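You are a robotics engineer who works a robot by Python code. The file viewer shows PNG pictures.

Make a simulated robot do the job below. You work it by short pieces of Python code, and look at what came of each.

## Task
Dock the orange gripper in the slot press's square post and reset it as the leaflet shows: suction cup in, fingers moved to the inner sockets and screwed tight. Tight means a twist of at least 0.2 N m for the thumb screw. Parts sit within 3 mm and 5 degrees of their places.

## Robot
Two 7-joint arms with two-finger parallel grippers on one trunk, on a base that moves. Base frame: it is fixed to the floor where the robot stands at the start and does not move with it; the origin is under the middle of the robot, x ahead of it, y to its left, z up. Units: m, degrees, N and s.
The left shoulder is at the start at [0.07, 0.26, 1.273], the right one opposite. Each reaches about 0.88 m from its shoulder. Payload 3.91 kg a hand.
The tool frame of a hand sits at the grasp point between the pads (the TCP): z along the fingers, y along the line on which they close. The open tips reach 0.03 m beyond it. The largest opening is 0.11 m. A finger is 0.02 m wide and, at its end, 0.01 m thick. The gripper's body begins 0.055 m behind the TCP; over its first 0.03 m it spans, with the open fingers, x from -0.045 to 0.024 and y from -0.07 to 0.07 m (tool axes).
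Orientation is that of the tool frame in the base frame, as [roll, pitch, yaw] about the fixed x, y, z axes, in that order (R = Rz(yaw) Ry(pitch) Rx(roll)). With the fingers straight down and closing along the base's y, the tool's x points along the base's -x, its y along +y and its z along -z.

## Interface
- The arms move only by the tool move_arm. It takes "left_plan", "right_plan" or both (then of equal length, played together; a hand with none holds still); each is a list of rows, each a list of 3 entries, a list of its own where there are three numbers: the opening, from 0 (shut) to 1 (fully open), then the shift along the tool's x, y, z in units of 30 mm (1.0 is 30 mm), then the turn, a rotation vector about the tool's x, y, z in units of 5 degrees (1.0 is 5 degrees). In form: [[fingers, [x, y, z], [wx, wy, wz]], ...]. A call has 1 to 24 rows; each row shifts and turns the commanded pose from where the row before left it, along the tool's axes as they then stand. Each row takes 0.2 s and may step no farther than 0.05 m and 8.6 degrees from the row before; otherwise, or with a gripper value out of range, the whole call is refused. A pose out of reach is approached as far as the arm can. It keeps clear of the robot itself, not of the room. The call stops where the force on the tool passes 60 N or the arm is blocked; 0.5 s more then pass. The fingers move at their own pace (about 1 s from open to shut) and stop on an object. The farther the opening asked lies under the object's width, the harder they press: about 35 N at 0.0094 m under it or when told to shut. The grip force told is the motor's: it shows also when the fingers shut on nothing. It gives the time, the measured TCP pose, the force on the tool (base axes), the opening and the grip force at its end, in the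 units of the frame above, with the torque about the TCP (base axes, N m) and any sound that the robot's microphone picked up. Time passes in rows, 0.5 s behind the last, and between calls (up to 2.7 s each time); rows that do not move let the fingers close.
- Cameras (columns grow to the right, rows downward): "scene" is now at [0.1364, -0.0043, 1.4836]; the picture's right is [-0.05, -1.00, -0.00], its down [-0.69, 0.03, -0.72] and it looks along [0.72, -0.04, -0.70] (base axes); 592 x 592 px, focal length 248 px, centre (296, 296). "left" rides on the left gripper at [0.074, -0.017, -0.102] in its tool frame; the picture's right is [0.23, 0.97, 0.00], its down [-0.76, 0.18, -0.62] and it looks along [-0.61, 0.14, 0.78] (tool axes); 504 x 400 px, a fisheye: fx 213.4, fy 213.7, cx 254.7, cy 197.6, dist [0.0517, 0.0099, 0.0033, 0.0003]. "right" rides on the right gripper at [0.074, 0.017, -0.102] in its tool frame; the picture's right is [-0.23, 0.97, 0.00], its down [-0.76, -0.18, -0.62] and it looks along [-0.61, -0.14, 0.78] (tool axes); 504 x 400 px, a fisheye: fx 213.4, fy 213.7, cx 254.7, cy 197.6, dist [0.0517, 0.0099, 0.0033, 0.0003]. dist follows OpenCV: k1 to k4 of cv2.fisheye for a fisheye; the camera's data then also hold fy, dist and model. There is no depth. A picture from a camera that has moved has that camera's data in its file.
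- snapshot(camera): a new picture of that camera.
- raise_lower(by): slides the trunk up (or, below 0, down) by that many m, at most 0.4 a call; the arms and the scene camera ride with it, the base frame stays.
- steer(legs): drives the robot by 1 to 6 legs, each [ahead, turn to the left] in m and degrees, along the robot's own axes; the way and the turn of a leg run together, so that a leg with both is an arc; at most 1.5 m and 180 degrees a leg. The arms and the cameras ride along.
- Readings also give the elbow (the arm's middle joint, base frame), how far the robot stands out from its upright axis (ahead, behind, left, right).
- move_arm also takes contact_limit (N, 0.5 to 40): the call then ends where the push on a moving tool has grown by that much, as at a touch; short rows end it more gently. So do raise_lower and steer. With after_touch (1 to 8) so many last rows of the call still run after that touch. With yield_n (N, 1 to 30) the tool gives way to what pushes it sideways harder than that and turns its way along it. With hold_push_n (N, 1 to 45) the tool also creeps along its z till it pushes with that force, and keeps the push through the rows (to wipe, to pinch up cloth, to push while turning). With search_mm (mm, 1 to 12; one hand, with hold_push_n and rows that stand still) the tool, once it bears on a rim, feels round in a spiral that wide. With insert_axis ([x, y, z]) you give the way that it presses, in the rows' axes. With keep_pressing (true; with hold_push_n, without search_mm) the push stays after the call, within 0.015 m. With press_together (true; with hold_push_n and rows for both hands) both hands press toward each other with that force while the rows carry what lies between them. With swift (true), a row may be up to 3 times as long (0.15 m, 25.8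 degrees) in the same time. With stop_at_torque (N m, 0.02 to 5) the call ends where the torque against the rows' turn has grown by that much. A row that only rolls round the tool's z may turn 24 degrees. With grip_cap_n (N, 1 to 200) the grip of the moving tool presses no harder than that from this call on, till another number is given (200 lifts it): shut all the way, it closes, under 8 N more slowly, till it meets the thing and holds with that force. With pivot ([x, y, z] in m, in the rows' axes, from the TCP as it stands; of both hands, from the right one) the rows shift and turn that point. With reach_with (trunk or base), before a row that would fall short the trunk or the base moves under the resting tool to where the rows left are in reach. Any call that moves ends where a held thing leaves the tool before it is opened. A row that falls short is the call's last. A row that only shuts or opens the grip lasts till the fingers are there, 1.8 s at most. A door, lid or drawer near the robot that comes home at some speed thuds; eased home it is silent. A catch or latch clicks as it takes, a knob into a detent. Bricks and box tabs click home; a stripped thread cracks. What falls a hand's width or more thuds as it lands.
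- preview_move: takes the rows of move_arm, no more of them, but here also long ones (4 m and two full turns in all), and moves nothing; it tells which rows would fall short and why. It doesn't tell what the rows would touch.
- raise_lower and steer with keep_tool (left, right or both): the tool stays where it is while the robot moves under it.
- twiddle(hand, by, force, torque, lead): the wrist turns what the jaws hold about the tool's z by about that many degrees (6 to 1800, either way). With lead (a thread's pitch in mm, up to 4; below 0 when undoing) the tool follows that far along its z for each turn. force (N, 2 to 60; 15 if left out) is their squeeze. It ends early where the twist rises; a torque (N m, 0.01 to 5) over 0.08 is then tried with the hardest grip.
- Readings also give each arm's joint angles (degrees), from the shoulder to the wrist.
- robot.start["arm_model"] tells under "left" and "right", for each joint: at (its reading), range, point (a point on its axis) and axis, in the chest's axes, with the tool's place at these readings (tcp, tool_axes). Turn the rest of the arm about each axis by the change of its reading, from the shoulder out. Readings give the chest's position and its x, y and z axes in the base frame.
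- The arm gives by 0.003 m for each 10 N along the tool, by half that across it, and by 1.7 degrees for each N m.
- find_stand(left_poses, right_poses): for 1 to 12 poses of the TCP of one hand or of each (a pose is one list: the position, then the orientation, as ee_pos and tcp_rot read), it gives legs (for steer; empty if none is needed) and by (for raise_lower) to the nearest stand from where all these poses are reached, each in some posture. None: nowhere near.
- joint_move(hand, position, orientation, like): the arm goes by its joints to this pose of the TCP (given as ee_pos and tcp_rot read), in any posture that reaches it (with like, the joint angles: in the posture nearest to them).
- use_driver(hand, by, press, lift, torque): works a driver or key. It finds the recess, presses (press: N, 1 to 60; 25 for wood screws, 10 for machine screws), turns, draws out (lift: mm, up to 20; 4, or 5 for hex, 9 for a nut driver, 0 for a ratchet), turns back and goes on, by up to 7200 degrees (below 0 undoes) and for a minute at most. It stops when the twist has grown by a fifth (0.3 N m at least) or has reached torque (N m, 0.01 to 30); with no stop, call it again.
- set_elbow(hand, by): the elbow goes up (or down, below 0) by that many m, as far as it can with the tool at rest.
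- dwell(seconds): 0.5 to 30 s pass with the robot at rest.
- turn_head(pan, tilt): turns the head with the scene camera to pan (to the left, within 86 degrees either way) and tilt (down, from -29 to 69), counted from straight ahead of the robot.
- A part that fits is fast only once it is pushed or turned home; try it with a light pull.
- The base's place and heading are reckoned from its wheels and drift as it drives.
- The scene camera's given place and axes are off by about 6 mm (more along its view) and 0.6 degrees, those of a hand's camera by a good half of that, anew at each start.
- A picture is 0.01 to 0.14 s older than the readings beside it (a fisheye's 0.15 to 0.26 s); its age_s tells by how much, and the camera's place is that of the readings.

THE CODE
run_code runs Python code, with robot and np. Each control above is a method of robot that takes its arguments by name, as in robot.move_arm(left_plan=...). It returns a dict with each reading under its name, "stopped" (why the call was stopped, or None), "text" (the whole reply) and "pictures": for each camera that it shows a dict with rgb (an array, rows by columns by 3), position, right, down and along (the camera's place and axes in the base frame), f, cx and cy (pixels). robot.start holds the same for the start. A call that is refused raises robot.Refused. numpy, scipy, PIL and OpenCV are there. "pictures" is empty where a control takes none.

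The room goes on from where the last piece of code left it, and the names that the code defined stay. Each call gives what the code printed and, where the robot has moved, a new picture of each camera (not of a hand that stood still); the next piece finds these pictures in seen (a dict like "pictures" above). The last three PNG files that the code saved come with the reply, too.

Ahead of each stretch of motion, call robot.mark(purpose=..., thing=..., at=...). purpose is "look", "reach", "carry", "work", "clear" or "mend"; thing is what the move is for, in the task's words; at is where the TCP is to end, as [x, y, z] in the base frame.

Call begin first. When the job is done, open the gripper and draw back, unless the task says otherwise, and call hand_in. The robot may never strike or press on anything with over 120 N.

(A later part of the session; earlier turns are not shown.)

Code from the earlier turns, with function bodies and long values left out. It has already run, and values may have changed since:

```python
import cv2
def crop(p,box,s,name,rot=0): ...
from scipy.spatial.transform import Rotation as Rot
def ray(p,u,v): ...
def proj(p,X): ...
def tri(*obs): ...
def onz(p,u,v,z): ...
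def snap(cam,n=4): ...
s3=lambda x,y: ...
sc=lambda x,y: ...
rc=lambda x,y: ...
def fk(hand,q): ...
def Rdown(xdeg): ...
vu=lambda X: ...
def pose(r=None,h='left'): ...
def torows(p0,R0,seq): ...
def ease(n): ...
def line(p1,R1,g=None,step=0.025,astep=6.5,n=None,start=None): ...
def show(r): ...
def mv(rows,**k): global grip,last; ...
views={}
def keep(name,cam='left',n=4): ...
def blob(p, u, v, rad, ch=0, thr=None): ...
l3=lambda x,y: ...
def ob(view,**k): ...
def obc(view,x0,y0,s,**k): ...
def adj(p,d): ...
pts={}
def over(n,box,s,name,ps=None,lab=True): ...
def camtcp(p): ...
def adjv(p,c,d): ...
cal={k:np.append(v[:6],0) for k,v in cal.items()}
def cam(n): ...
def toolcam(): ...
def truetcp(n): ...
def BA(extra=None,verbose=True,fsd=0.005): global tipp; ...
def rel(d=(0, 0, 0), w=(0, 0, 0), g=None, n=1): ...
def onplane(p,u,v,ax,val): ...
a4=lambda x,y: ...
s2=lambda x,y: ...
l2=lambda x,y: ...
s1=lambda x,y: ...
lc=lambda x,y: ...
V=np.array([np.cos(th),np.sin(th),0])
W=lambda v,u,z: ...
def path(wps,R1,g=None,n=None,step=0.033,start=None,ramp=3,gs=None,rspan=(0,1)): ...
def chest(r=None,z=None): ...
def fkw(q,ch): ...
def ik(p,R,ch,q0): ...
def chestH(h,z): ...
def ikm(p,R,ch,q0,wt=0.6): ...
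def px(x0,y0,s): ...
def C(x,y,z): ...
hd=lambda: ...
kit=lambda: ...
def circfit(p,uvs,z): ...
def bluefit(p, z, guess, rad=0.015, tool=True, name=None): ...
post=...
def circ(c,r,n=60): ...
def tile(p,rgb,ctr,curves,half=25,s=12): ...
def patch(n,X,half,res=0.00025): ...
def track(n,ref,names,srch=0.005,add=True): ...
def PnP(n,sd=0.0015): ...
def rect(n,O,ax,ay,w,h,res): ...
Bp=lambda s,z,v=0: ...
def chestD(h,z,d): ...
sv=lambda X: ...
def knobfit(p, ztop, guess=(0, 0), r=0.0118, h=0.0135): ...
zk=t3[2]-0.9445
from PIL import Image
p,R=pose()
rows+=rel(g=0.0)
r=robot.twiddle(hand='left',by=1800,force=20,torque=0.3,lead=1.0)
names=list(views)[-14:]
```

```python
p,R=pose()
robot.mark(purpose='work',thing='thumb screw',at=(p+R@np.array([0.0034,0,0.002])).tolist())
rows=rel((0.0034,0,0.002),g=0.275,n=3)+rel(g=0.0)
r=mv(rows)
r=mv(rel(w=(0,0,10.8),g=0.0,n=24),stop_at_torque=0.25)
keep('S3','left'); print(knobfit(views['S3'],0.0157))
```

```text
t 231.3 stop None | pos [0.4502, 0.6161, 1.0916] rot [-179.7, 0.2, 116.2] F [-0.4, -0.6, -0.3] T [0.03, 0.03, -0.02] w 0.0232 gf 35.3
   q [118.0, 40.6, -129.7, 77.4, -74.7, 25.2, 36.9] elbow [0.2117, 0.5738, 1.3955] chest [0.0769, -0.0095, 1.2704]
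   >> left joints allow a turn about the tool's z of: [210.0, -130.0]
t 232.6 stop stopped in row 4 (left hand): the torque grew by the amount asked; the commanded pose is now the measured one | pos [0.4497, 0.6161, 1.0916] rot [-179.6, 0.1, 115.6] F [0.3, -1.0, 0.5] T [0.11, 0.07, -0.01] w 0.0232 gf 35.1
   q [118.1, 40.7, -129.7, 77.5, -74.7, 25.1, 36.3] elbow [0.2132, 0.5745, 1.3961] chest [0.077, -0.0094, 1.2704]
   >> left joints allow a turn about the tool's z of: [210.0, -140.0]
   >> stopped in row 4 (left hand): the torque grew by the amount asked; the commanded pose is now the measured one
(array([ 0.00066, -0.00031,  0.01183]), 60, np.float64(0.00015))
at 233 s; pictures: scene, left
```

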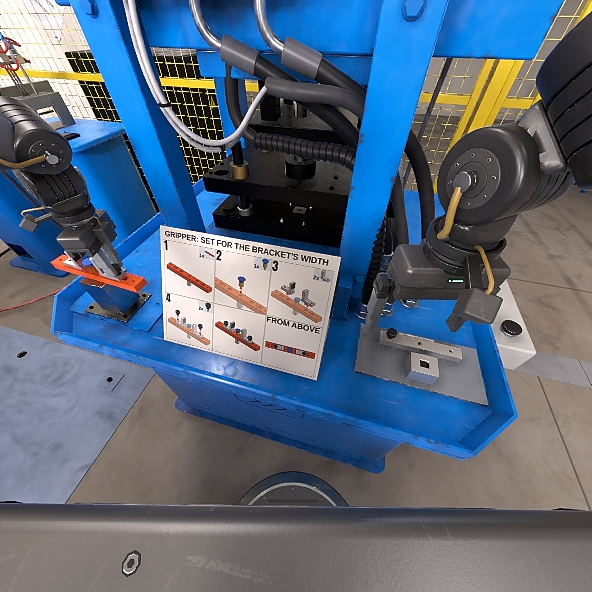

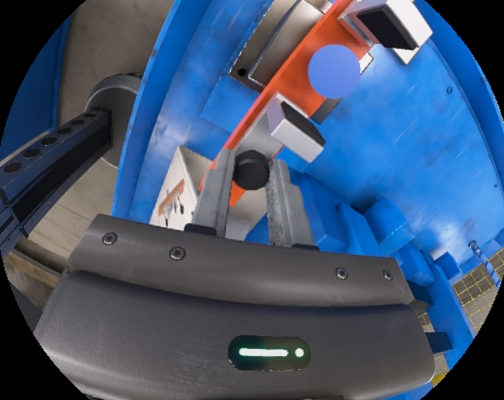

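```python
p,R=pose()
tgt=C(0.375,0.005,1.045)
rows=rel(g=0.32)+path([p+[0,0,0.024],W(0.51,0.54,1.13),W(0.46,0.51,1.125),W(0.42,0.43,1.115),tgt],Rdown(104),g=0.32,step=0.036,n=23)
pv=robot.preview_move(left_plan=rows); print(pv['text'])
print(vu(p),tgt)
```

```text
len 0.571 rows 23 max step 0.0285
every row is in reach
[0.53488 0.5438  1.0916 ] [0.42275 0.13586 1.045  ]
at 233 s; pictures: scene
```

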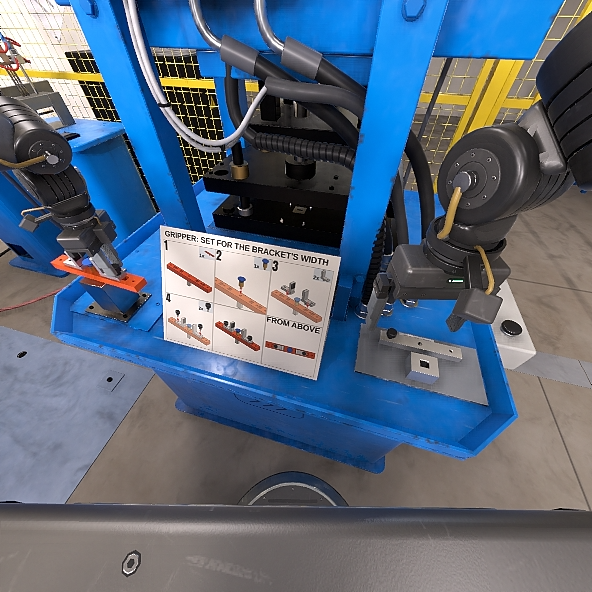

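```python
robot.mark(purpose='clear',thing='thumb screw',at=tgt.tolist())
r=mv(rows)
e=np.array(r['left_elbow']); c=np.array(r['chest position']); print('elbow radius',np.hypot(*(e-c)[:2]),e[2], r['stands out'], r['robot x, y, heading'])
print([ (n,views[n]['tcp'][0].round(4).tolist(), Rot.from_matrix(views[n]['tcp'][1]).as_euler('xyz',degrees=True).round(1).tolist()) for n in views if n[0] in 'EIGJ' and views[n].get('cam')=='left'])
keep('S4s','scene')
Image.fromarray(views['S4s']['rgb']).crop((40,210,160,330)).resize((960,960),Image.LANCZOS).save('b.png')
```

```text
t 238.1 stop None | pos [0.4222, 0.1359, 1.0442] rot [-179.9, 0.1, 104.1] F [0.0, -0.1, 0.0] T [-0.03, 0.02, 0.0] w 0.0352 gf 0.1
   q [112.9, -2.1, -107.8, 118.8, -62.9, 11.6, 112.1] elbow [0.388, 0.3497, 1.408] chest [0.0772, -0.0096, 1.2699]
   >> left joints allow a turn about the tool's z of: [290.0, -60.0]
elbow radius 0.47507171037644413 1.408 [0.499, 0.284, 0.323, 0.488] [0.0758, -0.0059, 21.9]
[('E0', [0.4397, -0.1015, 1.0448], [179.8, -0.1, 66.2]), ('E1', [0.6369, -0.1231, 1.0034], [-179.7, -0.3, 98.3]), ('E2', [0.6367, -0.1232, 0.9593], [179.9, -0.1, 98.3]), ('E3', [0.6376, -0.1226, 0.9593], [-179.9, 0.3, 98.3]), ('E4', [0.6355, -0.1239, 0.9638], [179.9, 0.4, 98.4]), ('G0', [0.4412, 0.7031, 1.1088], [180.0, 0.0, 97.3]), ('G1', [0.4326, 0.7797, 1.0928], [-179.9, 0.0, 97.3]), ('G2', [0.4323, 0.7794, 1.0914], [-179.9, -0.1, 96.9]), ('G3', [0.4328, 0.7792, 1.095], [-179.9, 0.0, 96.9]), ('G4', [0.4376, 0.7386, 1.1116], [-179.9, 0.0, 96.9]), ('G5', [0.4376, 0.7383, 1.0922], [180.0, -0.1, 97.0]), ('G6', [0.4375, 0.7381, 1.0922], [179.9, -0.2, 97.0]), ('G7', [0.4377, 0.7378, 1.0905], [180.0, -0.1, 97.0]), ('I0', [0.4317, -0.1261, 1.0456], [-179.9, 0.0, 62.2]), ('I1', [0.6504, -0.1957, 0.9977], [179.8,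 0.0, 98.5]), ('I2', [0.6454, -0.1982, 0.9593], [-179.9, 0.0, 83.3]), ('I3', [0.6449, -0.197, 0.9574], [-179.9, 0.0, 83.3]), ('I4', [0.6455, -0.1984, 0.9844], [180.0, 0.1, 83.3]), ('J0', [0.4303, -0.1259, 1.0461], [180.0, 0.1, 63.1]), ('J1', [0.4213, 0.1339, 1.0456], [-179.9, 0.0, 104.0]), ('J2', [0.4521, 0.6195, 1.1185], [-179.8, 0.2, 97.0]), ('J3', [0.4525, 0.6188, 1.1075], [179.8, 0.0, 97.1]), ('J4', [0.4537, 0.6171, 1.0946], [179.8, 0.0, 97.1]), ('J5', [0.4527, 0.6159, 1.0939], [-179.9, 0.0, -76.7]), ('J6', [0.4536, 0.6163, 1.0934], [179.8, -0.1, 133.2]), ('J7', [0.4535, 0.6163, 1.0914], [179.5, -0.4, -47.0])]
at 238 s; pictures: scene, left, b.png
```

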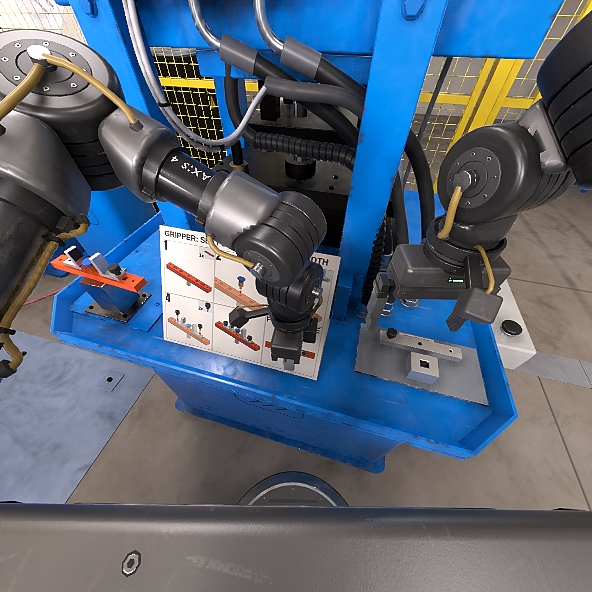

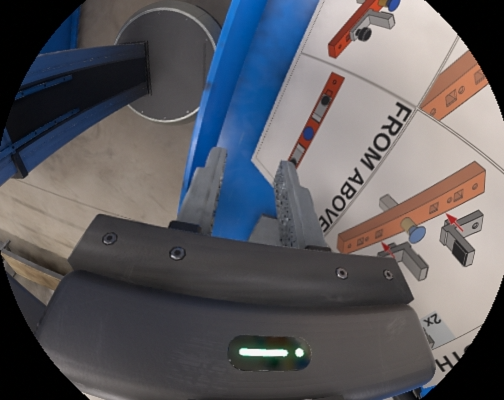

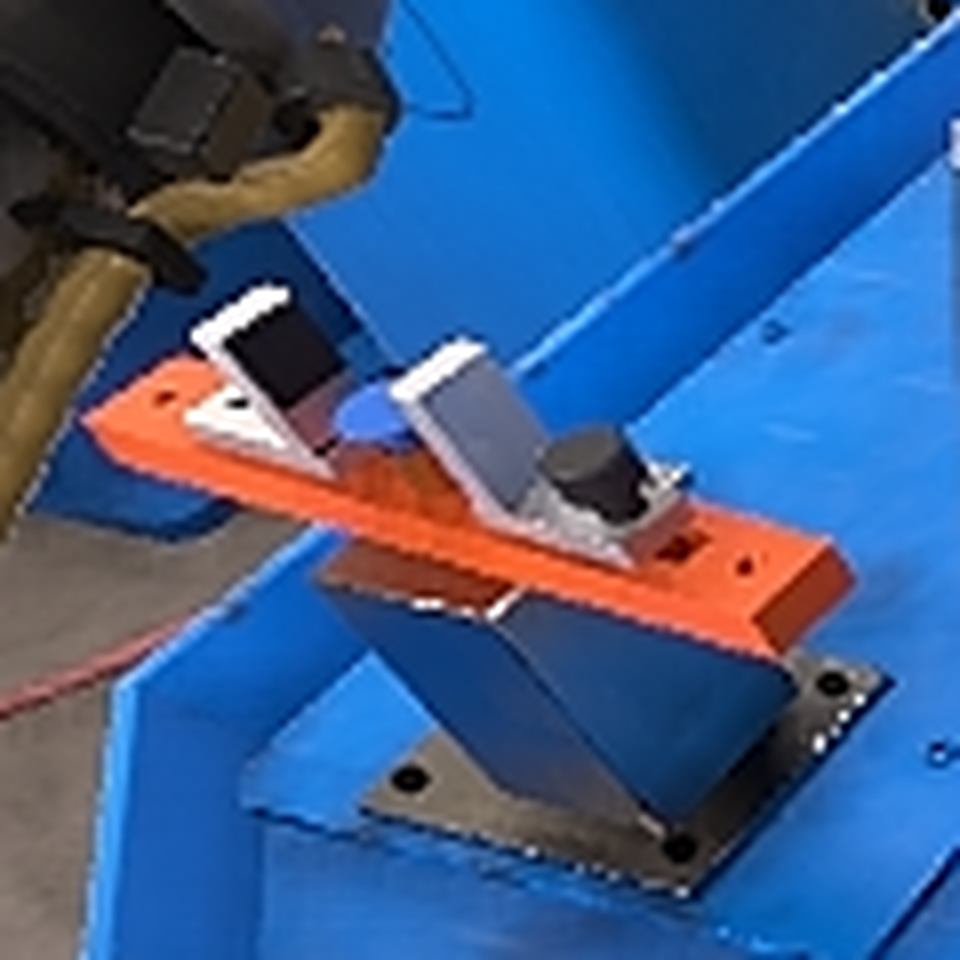

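```python
import types
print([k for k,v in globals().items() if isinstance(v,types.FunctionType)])
print({k:vu(v).round(3).tolist() for k,v in pts.items()})
print(list(views))
Image.fromarray(views['I1']['rgb']).resize((1008,800),Image.LANCZOS).save('a.png')
Image.fromarray(views['S4s']['rgb']).crop((300,150,520,420)).resize((880,1080),Image.LANCZOS).save('b.png')
keep('S4r','right'); Image.fromarray(views['S4r']['rgb']).resize((1008,800),Image.LANCZOS).save('c.png')
```

```text
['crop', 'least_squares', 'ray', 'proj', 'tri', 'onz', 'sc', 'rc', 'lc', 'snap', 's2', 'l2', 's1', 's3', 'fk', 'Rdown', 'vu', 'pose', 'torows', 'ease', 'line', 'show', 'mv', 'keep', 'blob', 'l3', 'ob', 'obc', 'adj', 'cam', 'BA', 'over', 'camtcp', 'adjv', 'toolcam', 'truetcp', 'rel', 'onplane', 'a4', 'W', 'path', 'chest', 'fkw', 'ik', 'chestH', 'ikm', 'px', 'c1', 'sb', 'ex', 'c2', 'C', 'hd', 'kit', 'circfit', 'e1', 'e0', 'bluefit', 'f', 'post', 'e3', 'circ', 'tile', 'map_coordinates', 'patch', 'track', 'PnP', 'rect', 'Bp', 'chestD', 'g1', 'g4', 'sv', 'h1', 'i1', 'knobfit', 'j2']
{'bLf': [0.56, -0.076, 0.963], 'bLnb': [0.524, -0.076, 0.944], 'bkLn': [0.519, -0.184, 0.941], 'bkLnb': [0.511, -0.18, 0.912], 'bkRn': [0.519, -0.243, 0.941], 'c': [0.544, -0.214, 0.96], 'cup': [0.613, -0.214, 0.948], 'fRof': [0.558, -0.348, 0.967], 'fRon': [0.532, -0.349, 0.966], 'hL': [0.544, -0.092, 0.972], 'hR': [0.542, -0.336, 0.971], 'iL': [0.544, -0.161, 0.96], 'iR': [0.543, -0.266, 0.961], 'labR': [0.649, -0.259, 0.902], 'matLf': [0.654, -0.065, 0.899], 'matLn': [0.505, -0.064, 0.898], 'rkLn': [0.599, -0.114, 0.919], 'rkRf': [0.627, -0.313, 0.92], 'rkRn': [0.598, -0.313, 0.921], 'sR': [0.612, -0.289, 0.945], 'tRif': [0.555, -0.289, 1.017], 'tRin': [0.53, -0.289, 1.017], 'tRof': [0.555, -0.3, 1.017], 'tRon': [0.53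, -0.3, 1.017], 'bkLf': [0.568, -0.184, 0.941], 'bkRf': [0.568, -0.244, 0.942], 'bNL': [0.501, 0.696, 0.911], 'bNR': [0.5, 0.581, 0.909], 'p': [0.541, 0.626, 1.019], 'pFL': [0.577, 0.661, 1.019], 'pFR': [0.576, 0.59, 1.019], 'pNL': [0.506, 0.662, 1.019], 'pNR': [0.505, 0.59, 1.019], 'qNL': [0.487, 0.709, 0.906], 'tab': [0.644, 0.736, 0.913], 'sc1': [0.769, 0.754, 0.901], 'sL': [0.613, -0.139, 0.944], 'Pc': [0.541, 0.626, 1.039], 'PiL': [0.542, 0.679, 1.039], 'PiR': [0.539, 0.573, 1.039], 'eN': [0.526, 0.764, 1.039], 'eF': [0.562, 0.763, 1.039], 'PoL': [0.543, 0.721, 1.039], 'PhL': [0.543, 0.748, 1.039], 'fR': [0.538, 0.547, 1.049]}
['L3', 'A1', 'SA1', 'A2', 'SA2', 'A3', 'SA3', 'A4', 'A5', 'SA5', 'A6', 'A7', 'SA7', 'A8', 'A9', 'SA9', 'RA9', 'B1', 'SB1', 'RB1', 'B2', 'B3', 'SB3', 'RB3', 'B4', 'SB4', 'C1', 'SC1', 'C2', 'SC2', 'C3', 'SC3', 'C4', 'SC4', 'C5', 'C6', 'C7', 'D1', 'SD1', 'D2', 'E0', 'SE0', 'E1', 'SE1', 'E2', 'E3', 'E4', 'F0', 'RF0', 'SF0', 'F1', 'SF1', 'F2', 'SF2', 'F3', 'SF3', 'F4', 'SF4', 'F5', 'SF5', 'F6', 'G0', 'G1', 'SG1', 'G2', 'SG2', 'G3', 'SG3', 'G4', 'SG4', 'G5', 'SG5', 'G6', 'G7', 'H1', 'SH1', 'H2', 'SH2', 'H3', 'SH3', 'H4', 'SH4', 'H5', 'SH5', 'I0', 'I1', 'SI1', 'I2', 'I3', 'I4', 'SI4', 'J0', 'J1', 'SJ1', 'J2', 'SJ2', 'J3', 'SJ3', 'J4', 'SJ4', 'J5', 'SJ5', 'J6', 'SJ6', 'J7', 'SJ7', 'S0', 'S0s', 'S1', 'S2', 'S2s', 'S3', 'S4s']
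at 238 s; pictures: a.png, b.png, c.png
```

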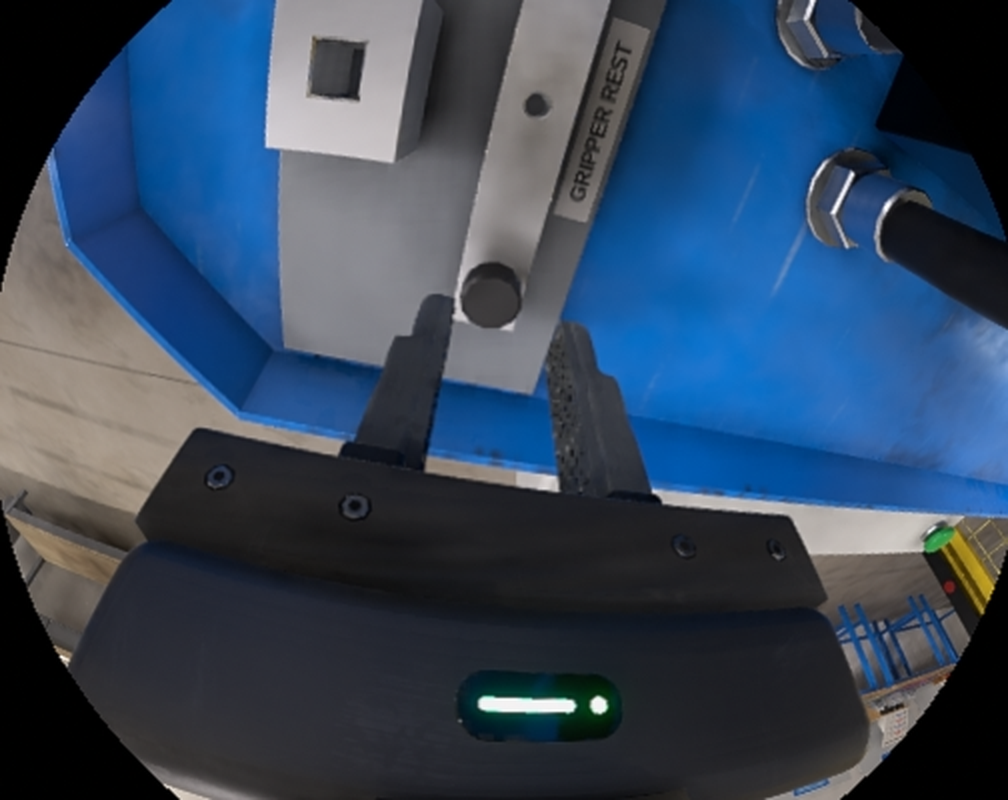

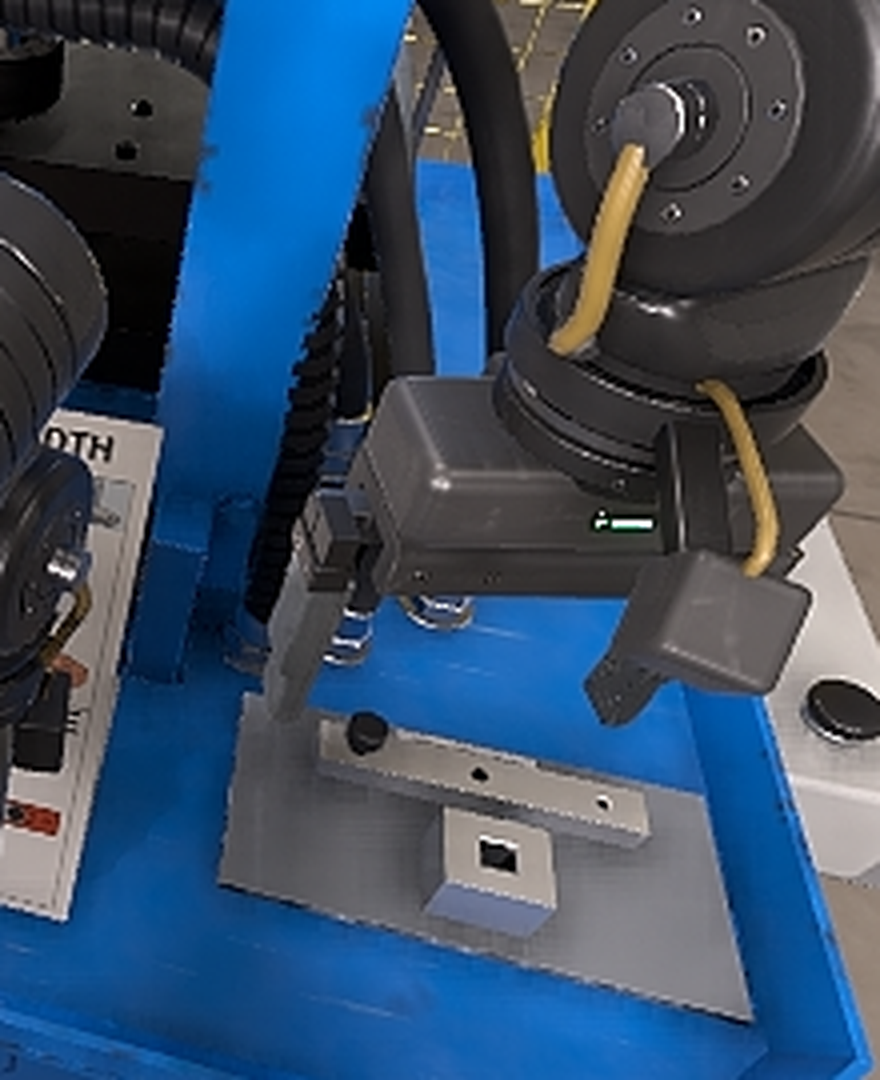

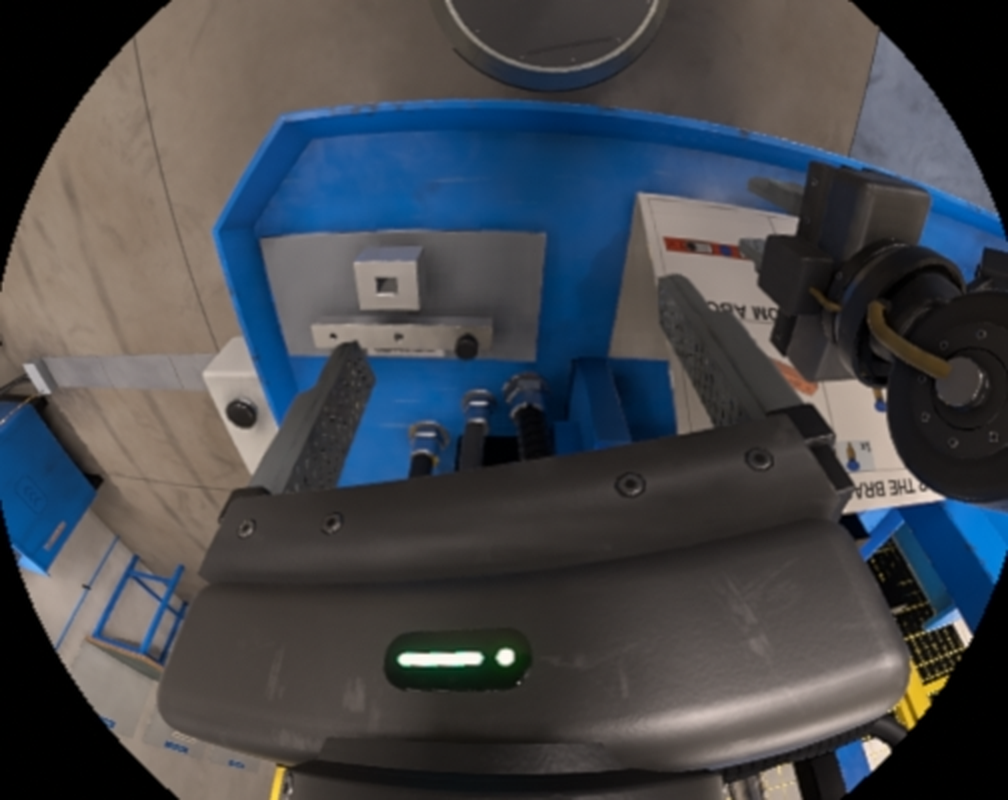

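```python
def draw(n,box,s,name,polys):
    p=cam(n) if n in views and views[n].get('cam') in cal else views[n]
    im=Image.fromarray(p['rgb']).crop(box); im=np.array(im.resize((int(im.width*s),int(im.height*s)),Image.BICUBIC))
    im=(255*(im/255.)**0.65).astype(np.uint8)
    for P,col in polys:
        P=np.array(P); Q=np.concatenate([np.linspace(P[i],P[i+1],8) for i in range(len(P)-1)])
        uv=(proj(p,Q)+.5-box[:2])*s
        cv2.polylines(im,[np.round(uv).astype(np.int32)],False,col,1)
    Image.fromarray(im).save(name); return im
def ring(v,u,z,r): return [W(v+r*np.cos(a),u+r*np.sin(a),z) for a in np.linspace(0,2*np.pi,17)]
H=[(0.68,-0.07,0.018),(0.71,-0.127,0.013)]
polys=[(ring(v,u,z,r_),(0,255,0)) for v,u,r_ in H for z in (0.9,0.95,1.0,1.05,1.1,1.15)]
pr,Rr=pose(h='right')
def tbox(p,R,x0,x1,y,z): return [p+R@np.array(q) for q in ((x0,-y,z),(x1,-y,z),(x1,y,z),(x0,y,z),(x0,-y,z))]
gp=[(tbox(pr,Rr,-0.045,0.024,0.07,z),(255,0,0)) for z in (-0.055,-0.085,-0.115)]
draw('S4s',(330,190,530,390),5,'a.png',polys+gp)
draw('SE0',(120,130,360,400),4,'b.png',polys)
draw('E0',(150,0,504,260),3,'c.png',polys)
```

```text
at 238 s; pictures: a.png, b.png, c.png
```

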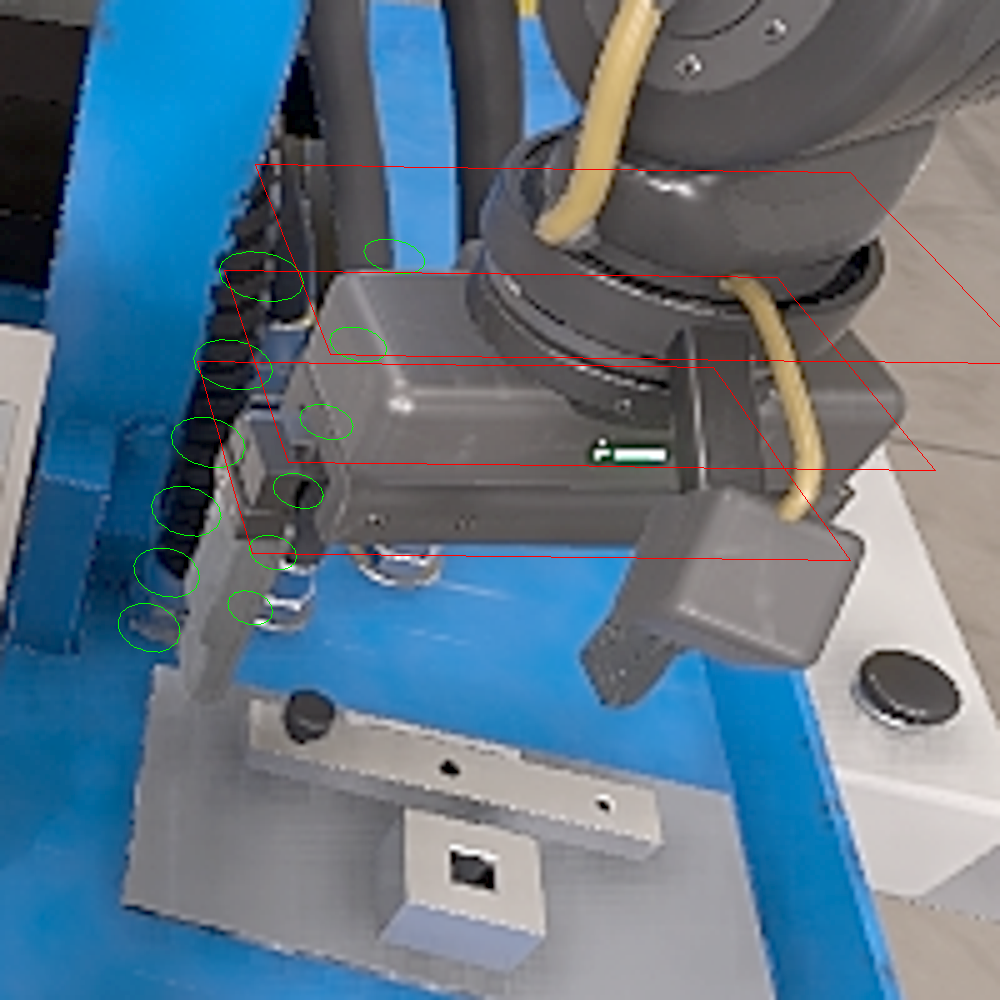

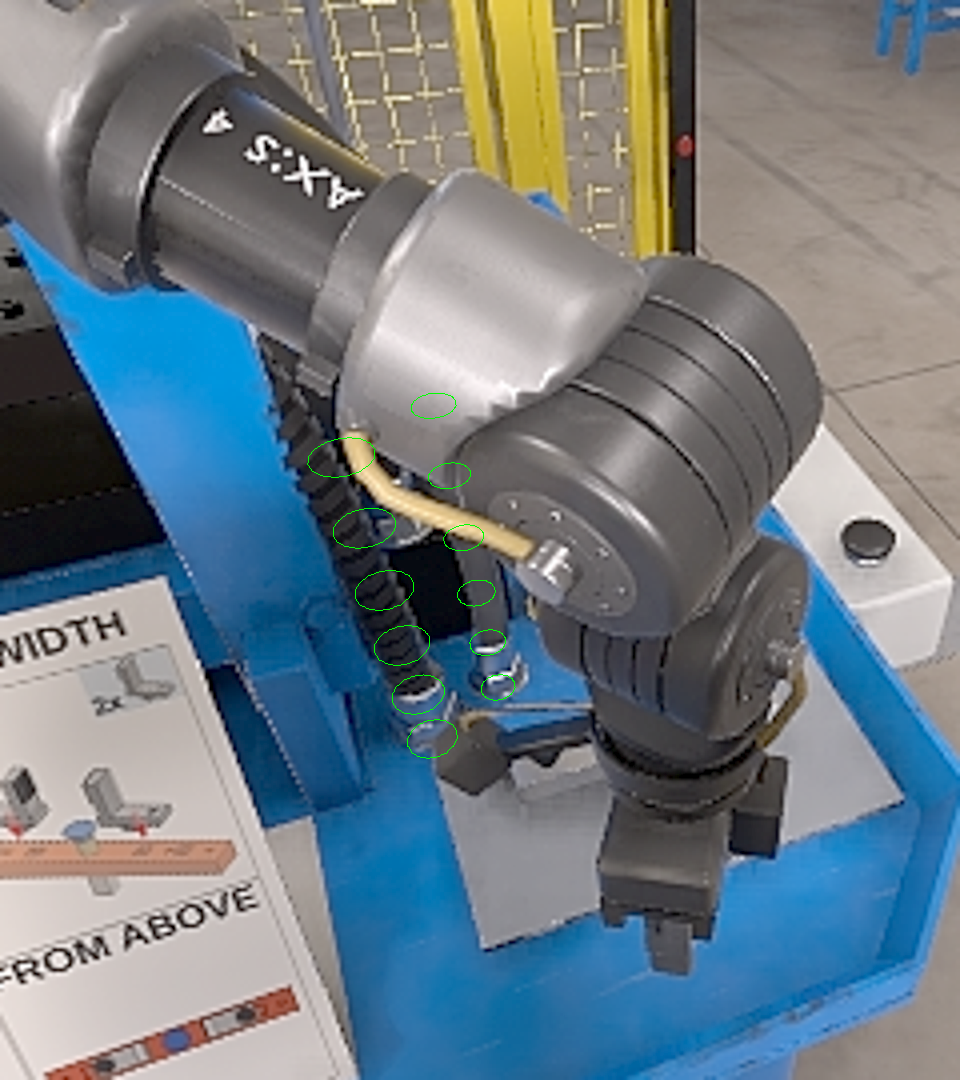

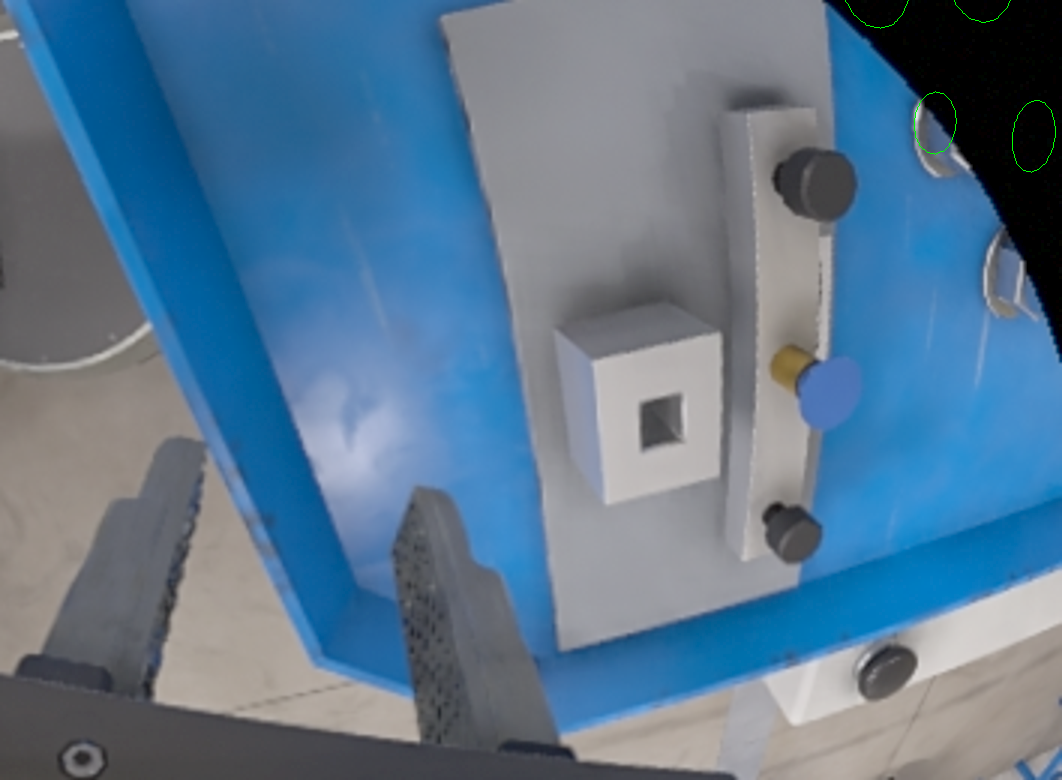

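```python
S=pts['sL']+0.0004*V
robot.mark(purpose='reach',thing='thumb screw',at=[float(S[0]),float(S[1]),0.959])
r=robot.steer(legs=[[0,-41]]); last=r; show(r)
if not r['stopped']:
    rows=path([S+[0,0,0.05]],Rdown(113.4),g=0.32,step=0.026)
    pv=robot.preview_move(left_plan=rows); print(pv['text'])
    if 'every row' in pv['text']:
        r=mv(rows)
        keep('K1','left'); keep('SK1','scene')
        over('K1',(100,0,460,260),3,'a.png',{k:pts[k] for k in ('sL','rkLn','matLf','matLn')})
        Image.fromarray(views['SK1']['rgb']).crop((120,160,360,400)).resize((960,960),Image.LANCZOS).save('b.png')
```

```text
t 240.6 stop None | pos [0.4343, -0.1206, 1.0449] rot [-179.9, 0.1, 63.9] F [0.1, 0.3, 0.3] T [0.05, -0.01, 0.01] w 0.0352 gf 0.1
   q [112.9, -2.0, -107.7, 118.8, -62.9, 11.6, 112.1] elbow [0.5453, 0.0647, 1.4077] chest [0.0775, -0.0091, 1.2699]
len 0.212 rows 11 max step 0.0265
every row is in reach
t 243.2 stop None | pos [0.6284, -0.0483, 0.994] rot [-179.9, -0.2, 113.2] F [-0.5, 0.5, -0.3] T [0.01, -0.02, 0.0] w 0.0352 gf 0.1
   q [104.9, 14.6, -118.0, 95.5, -64.8, 12.2, 121.5] elbow [0.5932, 0.1686, 1.3531] chest [0.0772, -0.0085, 1.2688]
   >> left joints allow a turn about the tool's z of: [300.0, -50.0]
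at 243 s; pictures: scene, right, left, a.png, b.png
```

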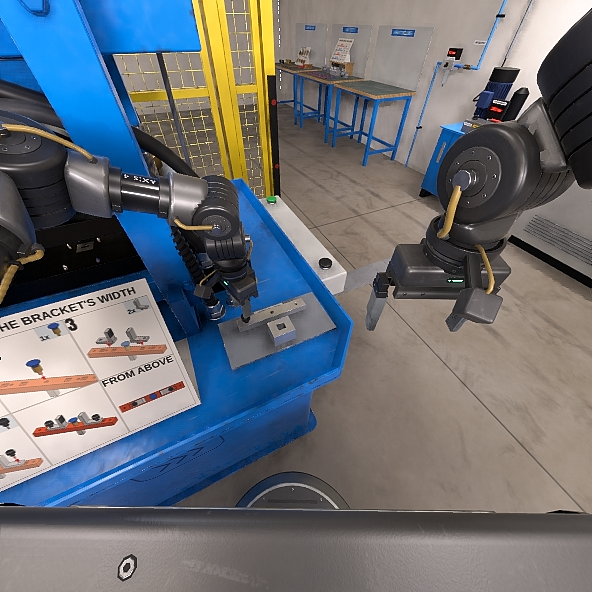

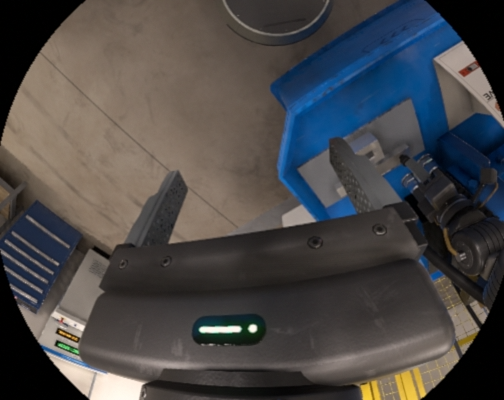

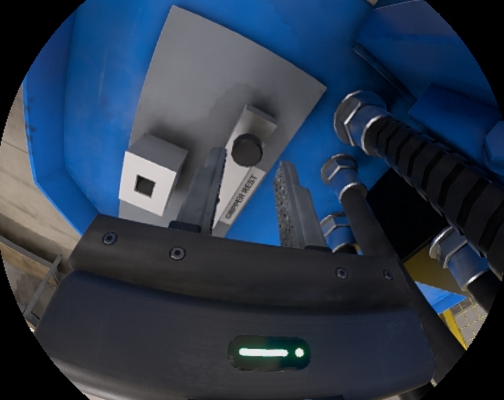

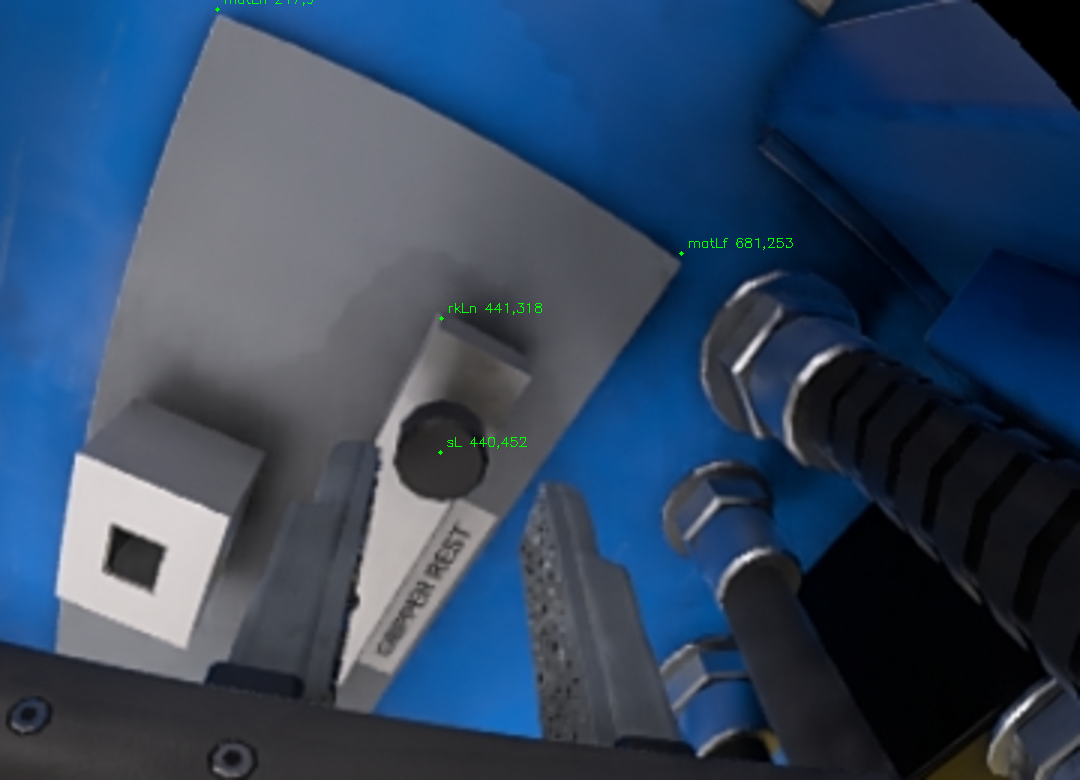

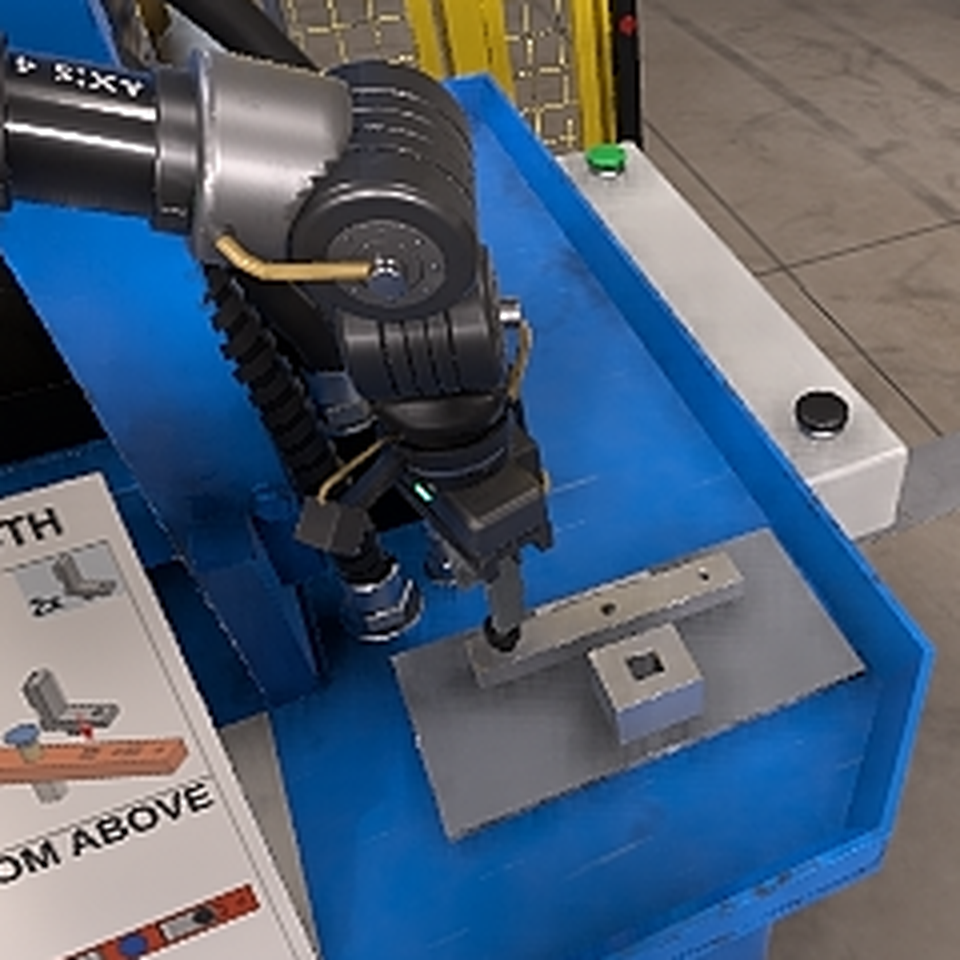

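```python
p,R=pose()
z=p[2]-0.9445-0.0009
x,ne,e=knobfit(views['K1'],z); print(z,x,ne,e)
def kz(n,z,g=(0,0)):
    for i in range(4):
        x,ne,e=knobfit(views[n],z,guess=g); z=(z+0.106)*0.0118/x[2]-0.106; g=x[:2]
    print(n,'knob',x,ne,e,'zk',round(z,5),'top',round(views[n]['tcp'][0][2]-z,5)); return x,z
kz('K1',z); kz('I2',0.014); kz('I3',0.013); kz('I4',0.013); kz('S3',0.0157)
print(R.T@(S-p))
Image.fromarray((255*(views['K1']['rgb']/255.)**0.6).astype(np.uint8)).crop((220,122,276,178)).resize((896,896),Image.BICUBIC).save('a.png')
```

```text
0.04859999999999999 [-0.00135 -0.00341  0.01194] 60 0.00015
K1 knob [-0.00062 -0.00353  0.01177] 60 0.00014 zk 0.04745 top 0.94655
I2 knob [ 0.00152 -0.00047  0.0118 ] 60 0.00012 zk 0.01592 top 0.94338
I3 knob [ 0.00009 -0.00032  0.0118 ] 60 0.00013 zk 0.01204 top 0.94536
I4 knob [-0.00024 -0.00029  0.0118 ] 59 0.00013 zk 0.01254 top 0.97186
S3 knob [ 0.00087 -0.00036  0.0118 ] 60 0.00015 zk 0.01534 top 1.07626
[ 0.00056 -0.00092  0.04989]
at 243 s; pictures: a.png
```

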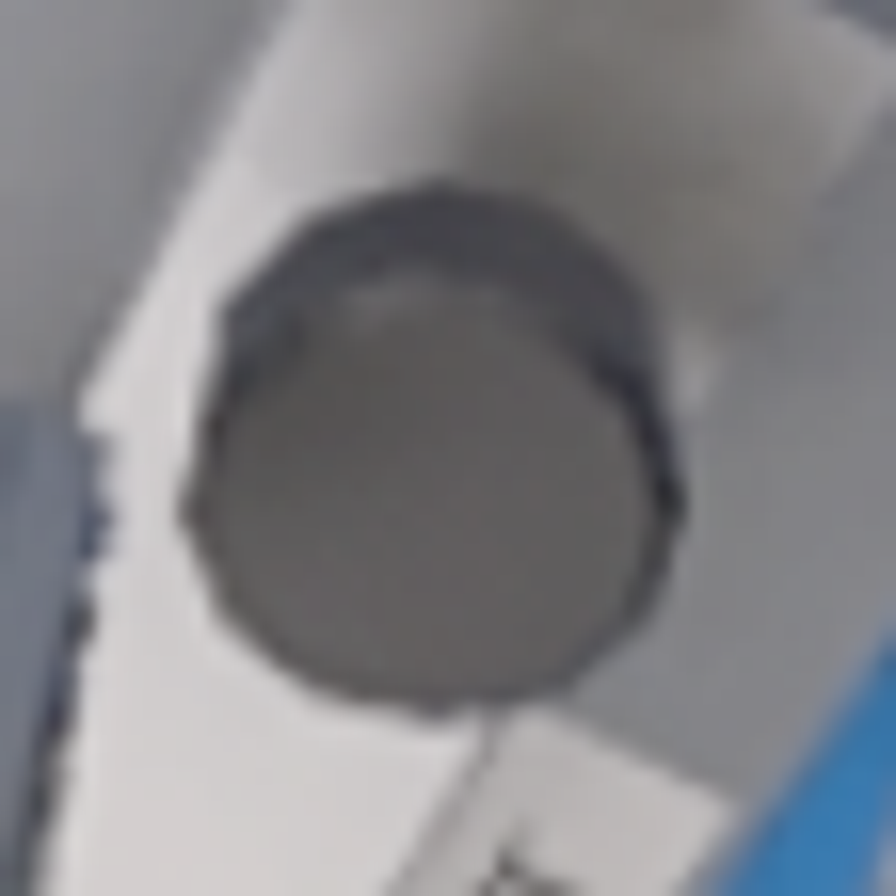

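```python
rows=rel((-0.0012,-0.002,0.008),g=0.31)+rel((-0.0007,-0.0011,0.012),g=0.31)+rel((0,0,0.009),g=0.31)+rel((0,0,0.004),g=0.31)
r=mv(rows)
keep('K2','left'); kz('K2',0.016); print(knobfit(views['K2'],0.0156))
Image.fromarray(views['K2']['rgb']).crop((180,110,320,250)).resize((840,840),Image.LANCZOS).save('a.png')
```

```text
t 244.4 stop None | pos [0.6259, -0.0522, 0.9613] rot [-179.9, -0.2, 113.1] F [1.0, 0.2, 0.7] T [-0.01, 0.02, -0.03] w 0.0352 gf 0.0
   q [101.7, 13.3, -120.0, 94.2, -62.2, 9.5, 121.5] elbow [0.5946, 0.1585, 1.3274] chest [0.077, -0.0088, 1.2689]
   >> left joints allow a turn about the tool's z of: [300.0, -50.0]
K2 knob [ 0.00179 -0.00025  0.01183] 60 8e-05 zk 0.01542 top 0.94588
(array([ 0.00185, -0.00028,  0.01181]), 60, np.float64(9e-05))
at 244 s; pictures: scene, left, a.png
```

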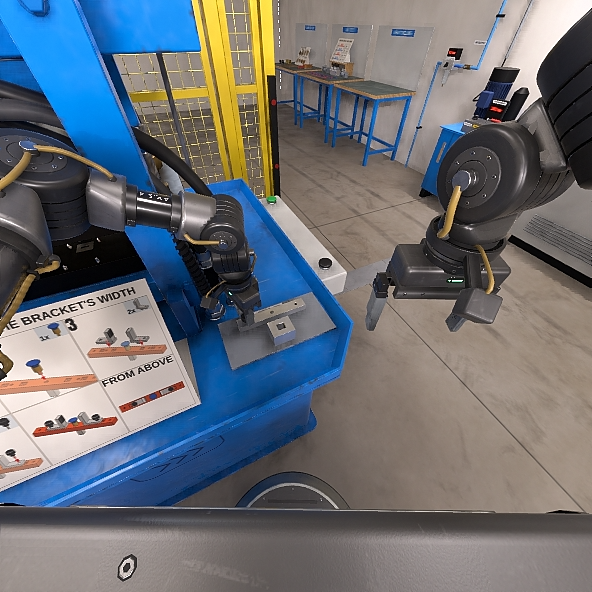

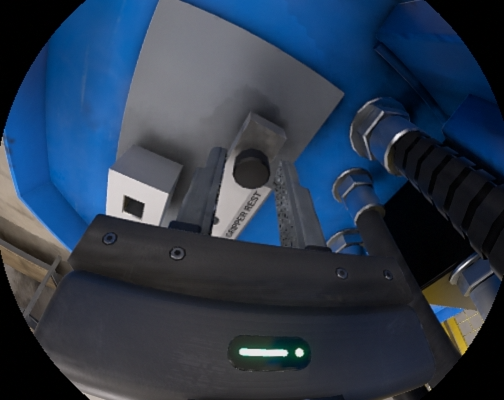

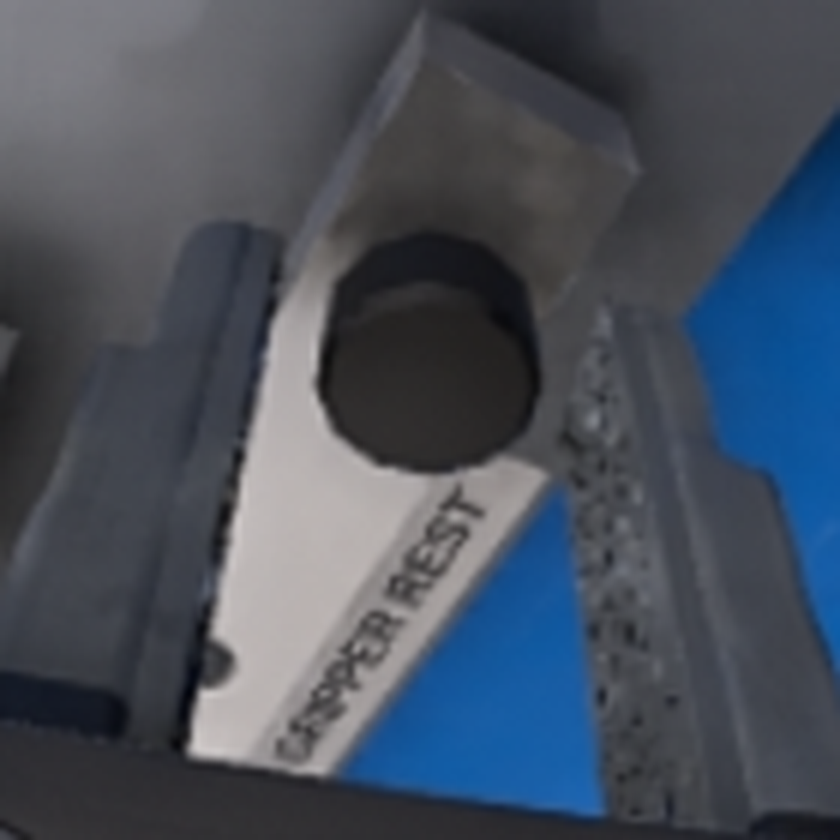

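```python
r=mv(rel((0.0011,0,0),g=0.27)+rel(g=0.0))
p,R=pose()
robot.mark(purpose='carry',thing='thumb screw',at=Bp(0.0797,0.058,0.0005).tolist())
if 0.021<r['left_width']<0.025:
    r=mv(rel((0,0,-0.026),g=0.0,n=4),contact_limit=6)
keep('K3','left'); kz('K3',0.016); print(knobfit(views['K3'],0.0156))
Image.fromarray(views['K3']['rgb']).crop((180,90,320,230)).resize((840,840),Image.LANCZOS).save('a.png')
```

```text
t 245.1 stop None | pos [0.626, -0.0508, 0.9617] rot [-179.9, -0.2, 113.1] F [-0.4, -0.2, 0.0] T [0.01, 0.0, -0.01] w 0.0236 gf 35.3
   q [101.7, 13.5, -120.0, 94.4, -62.2, 9.4, 121.5] elbow [0.5982, 0.1595, 1.3304] chest [0.0771, -0.0086, 1.2689]
   >> left joints allow a turn about the tool's z of: [300.0, -50.0]
t 246.6 stop None | pos [0.6248, -0.0505, 0.9879] rot [-179.9, -0.2, 113.1] F [-0.4, 0.8, 0.4] T [0.02, -0.04, -0.01] w 0.0236 gf 34.5
   q [104.3, 14.1, -118.4, 95.7, -64.1, 11.5, 122.1] elbow [0.5933, 0.1652, 1.3459] chest [0.0769, -0.0087, 1.2689]
   >> left joints allow a turn about the tool's z of: [300.0, -50.0]
K3 knob [ 0.00079 -0.00029  0.0118 ] 60 0.00013 zk 0.01466 top 0.97324
(array([ 0.00021, -0.00018,  0.01191]), 60, np.float64(0.00014))
at 247 s; pictures: scene, left, a.png
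```

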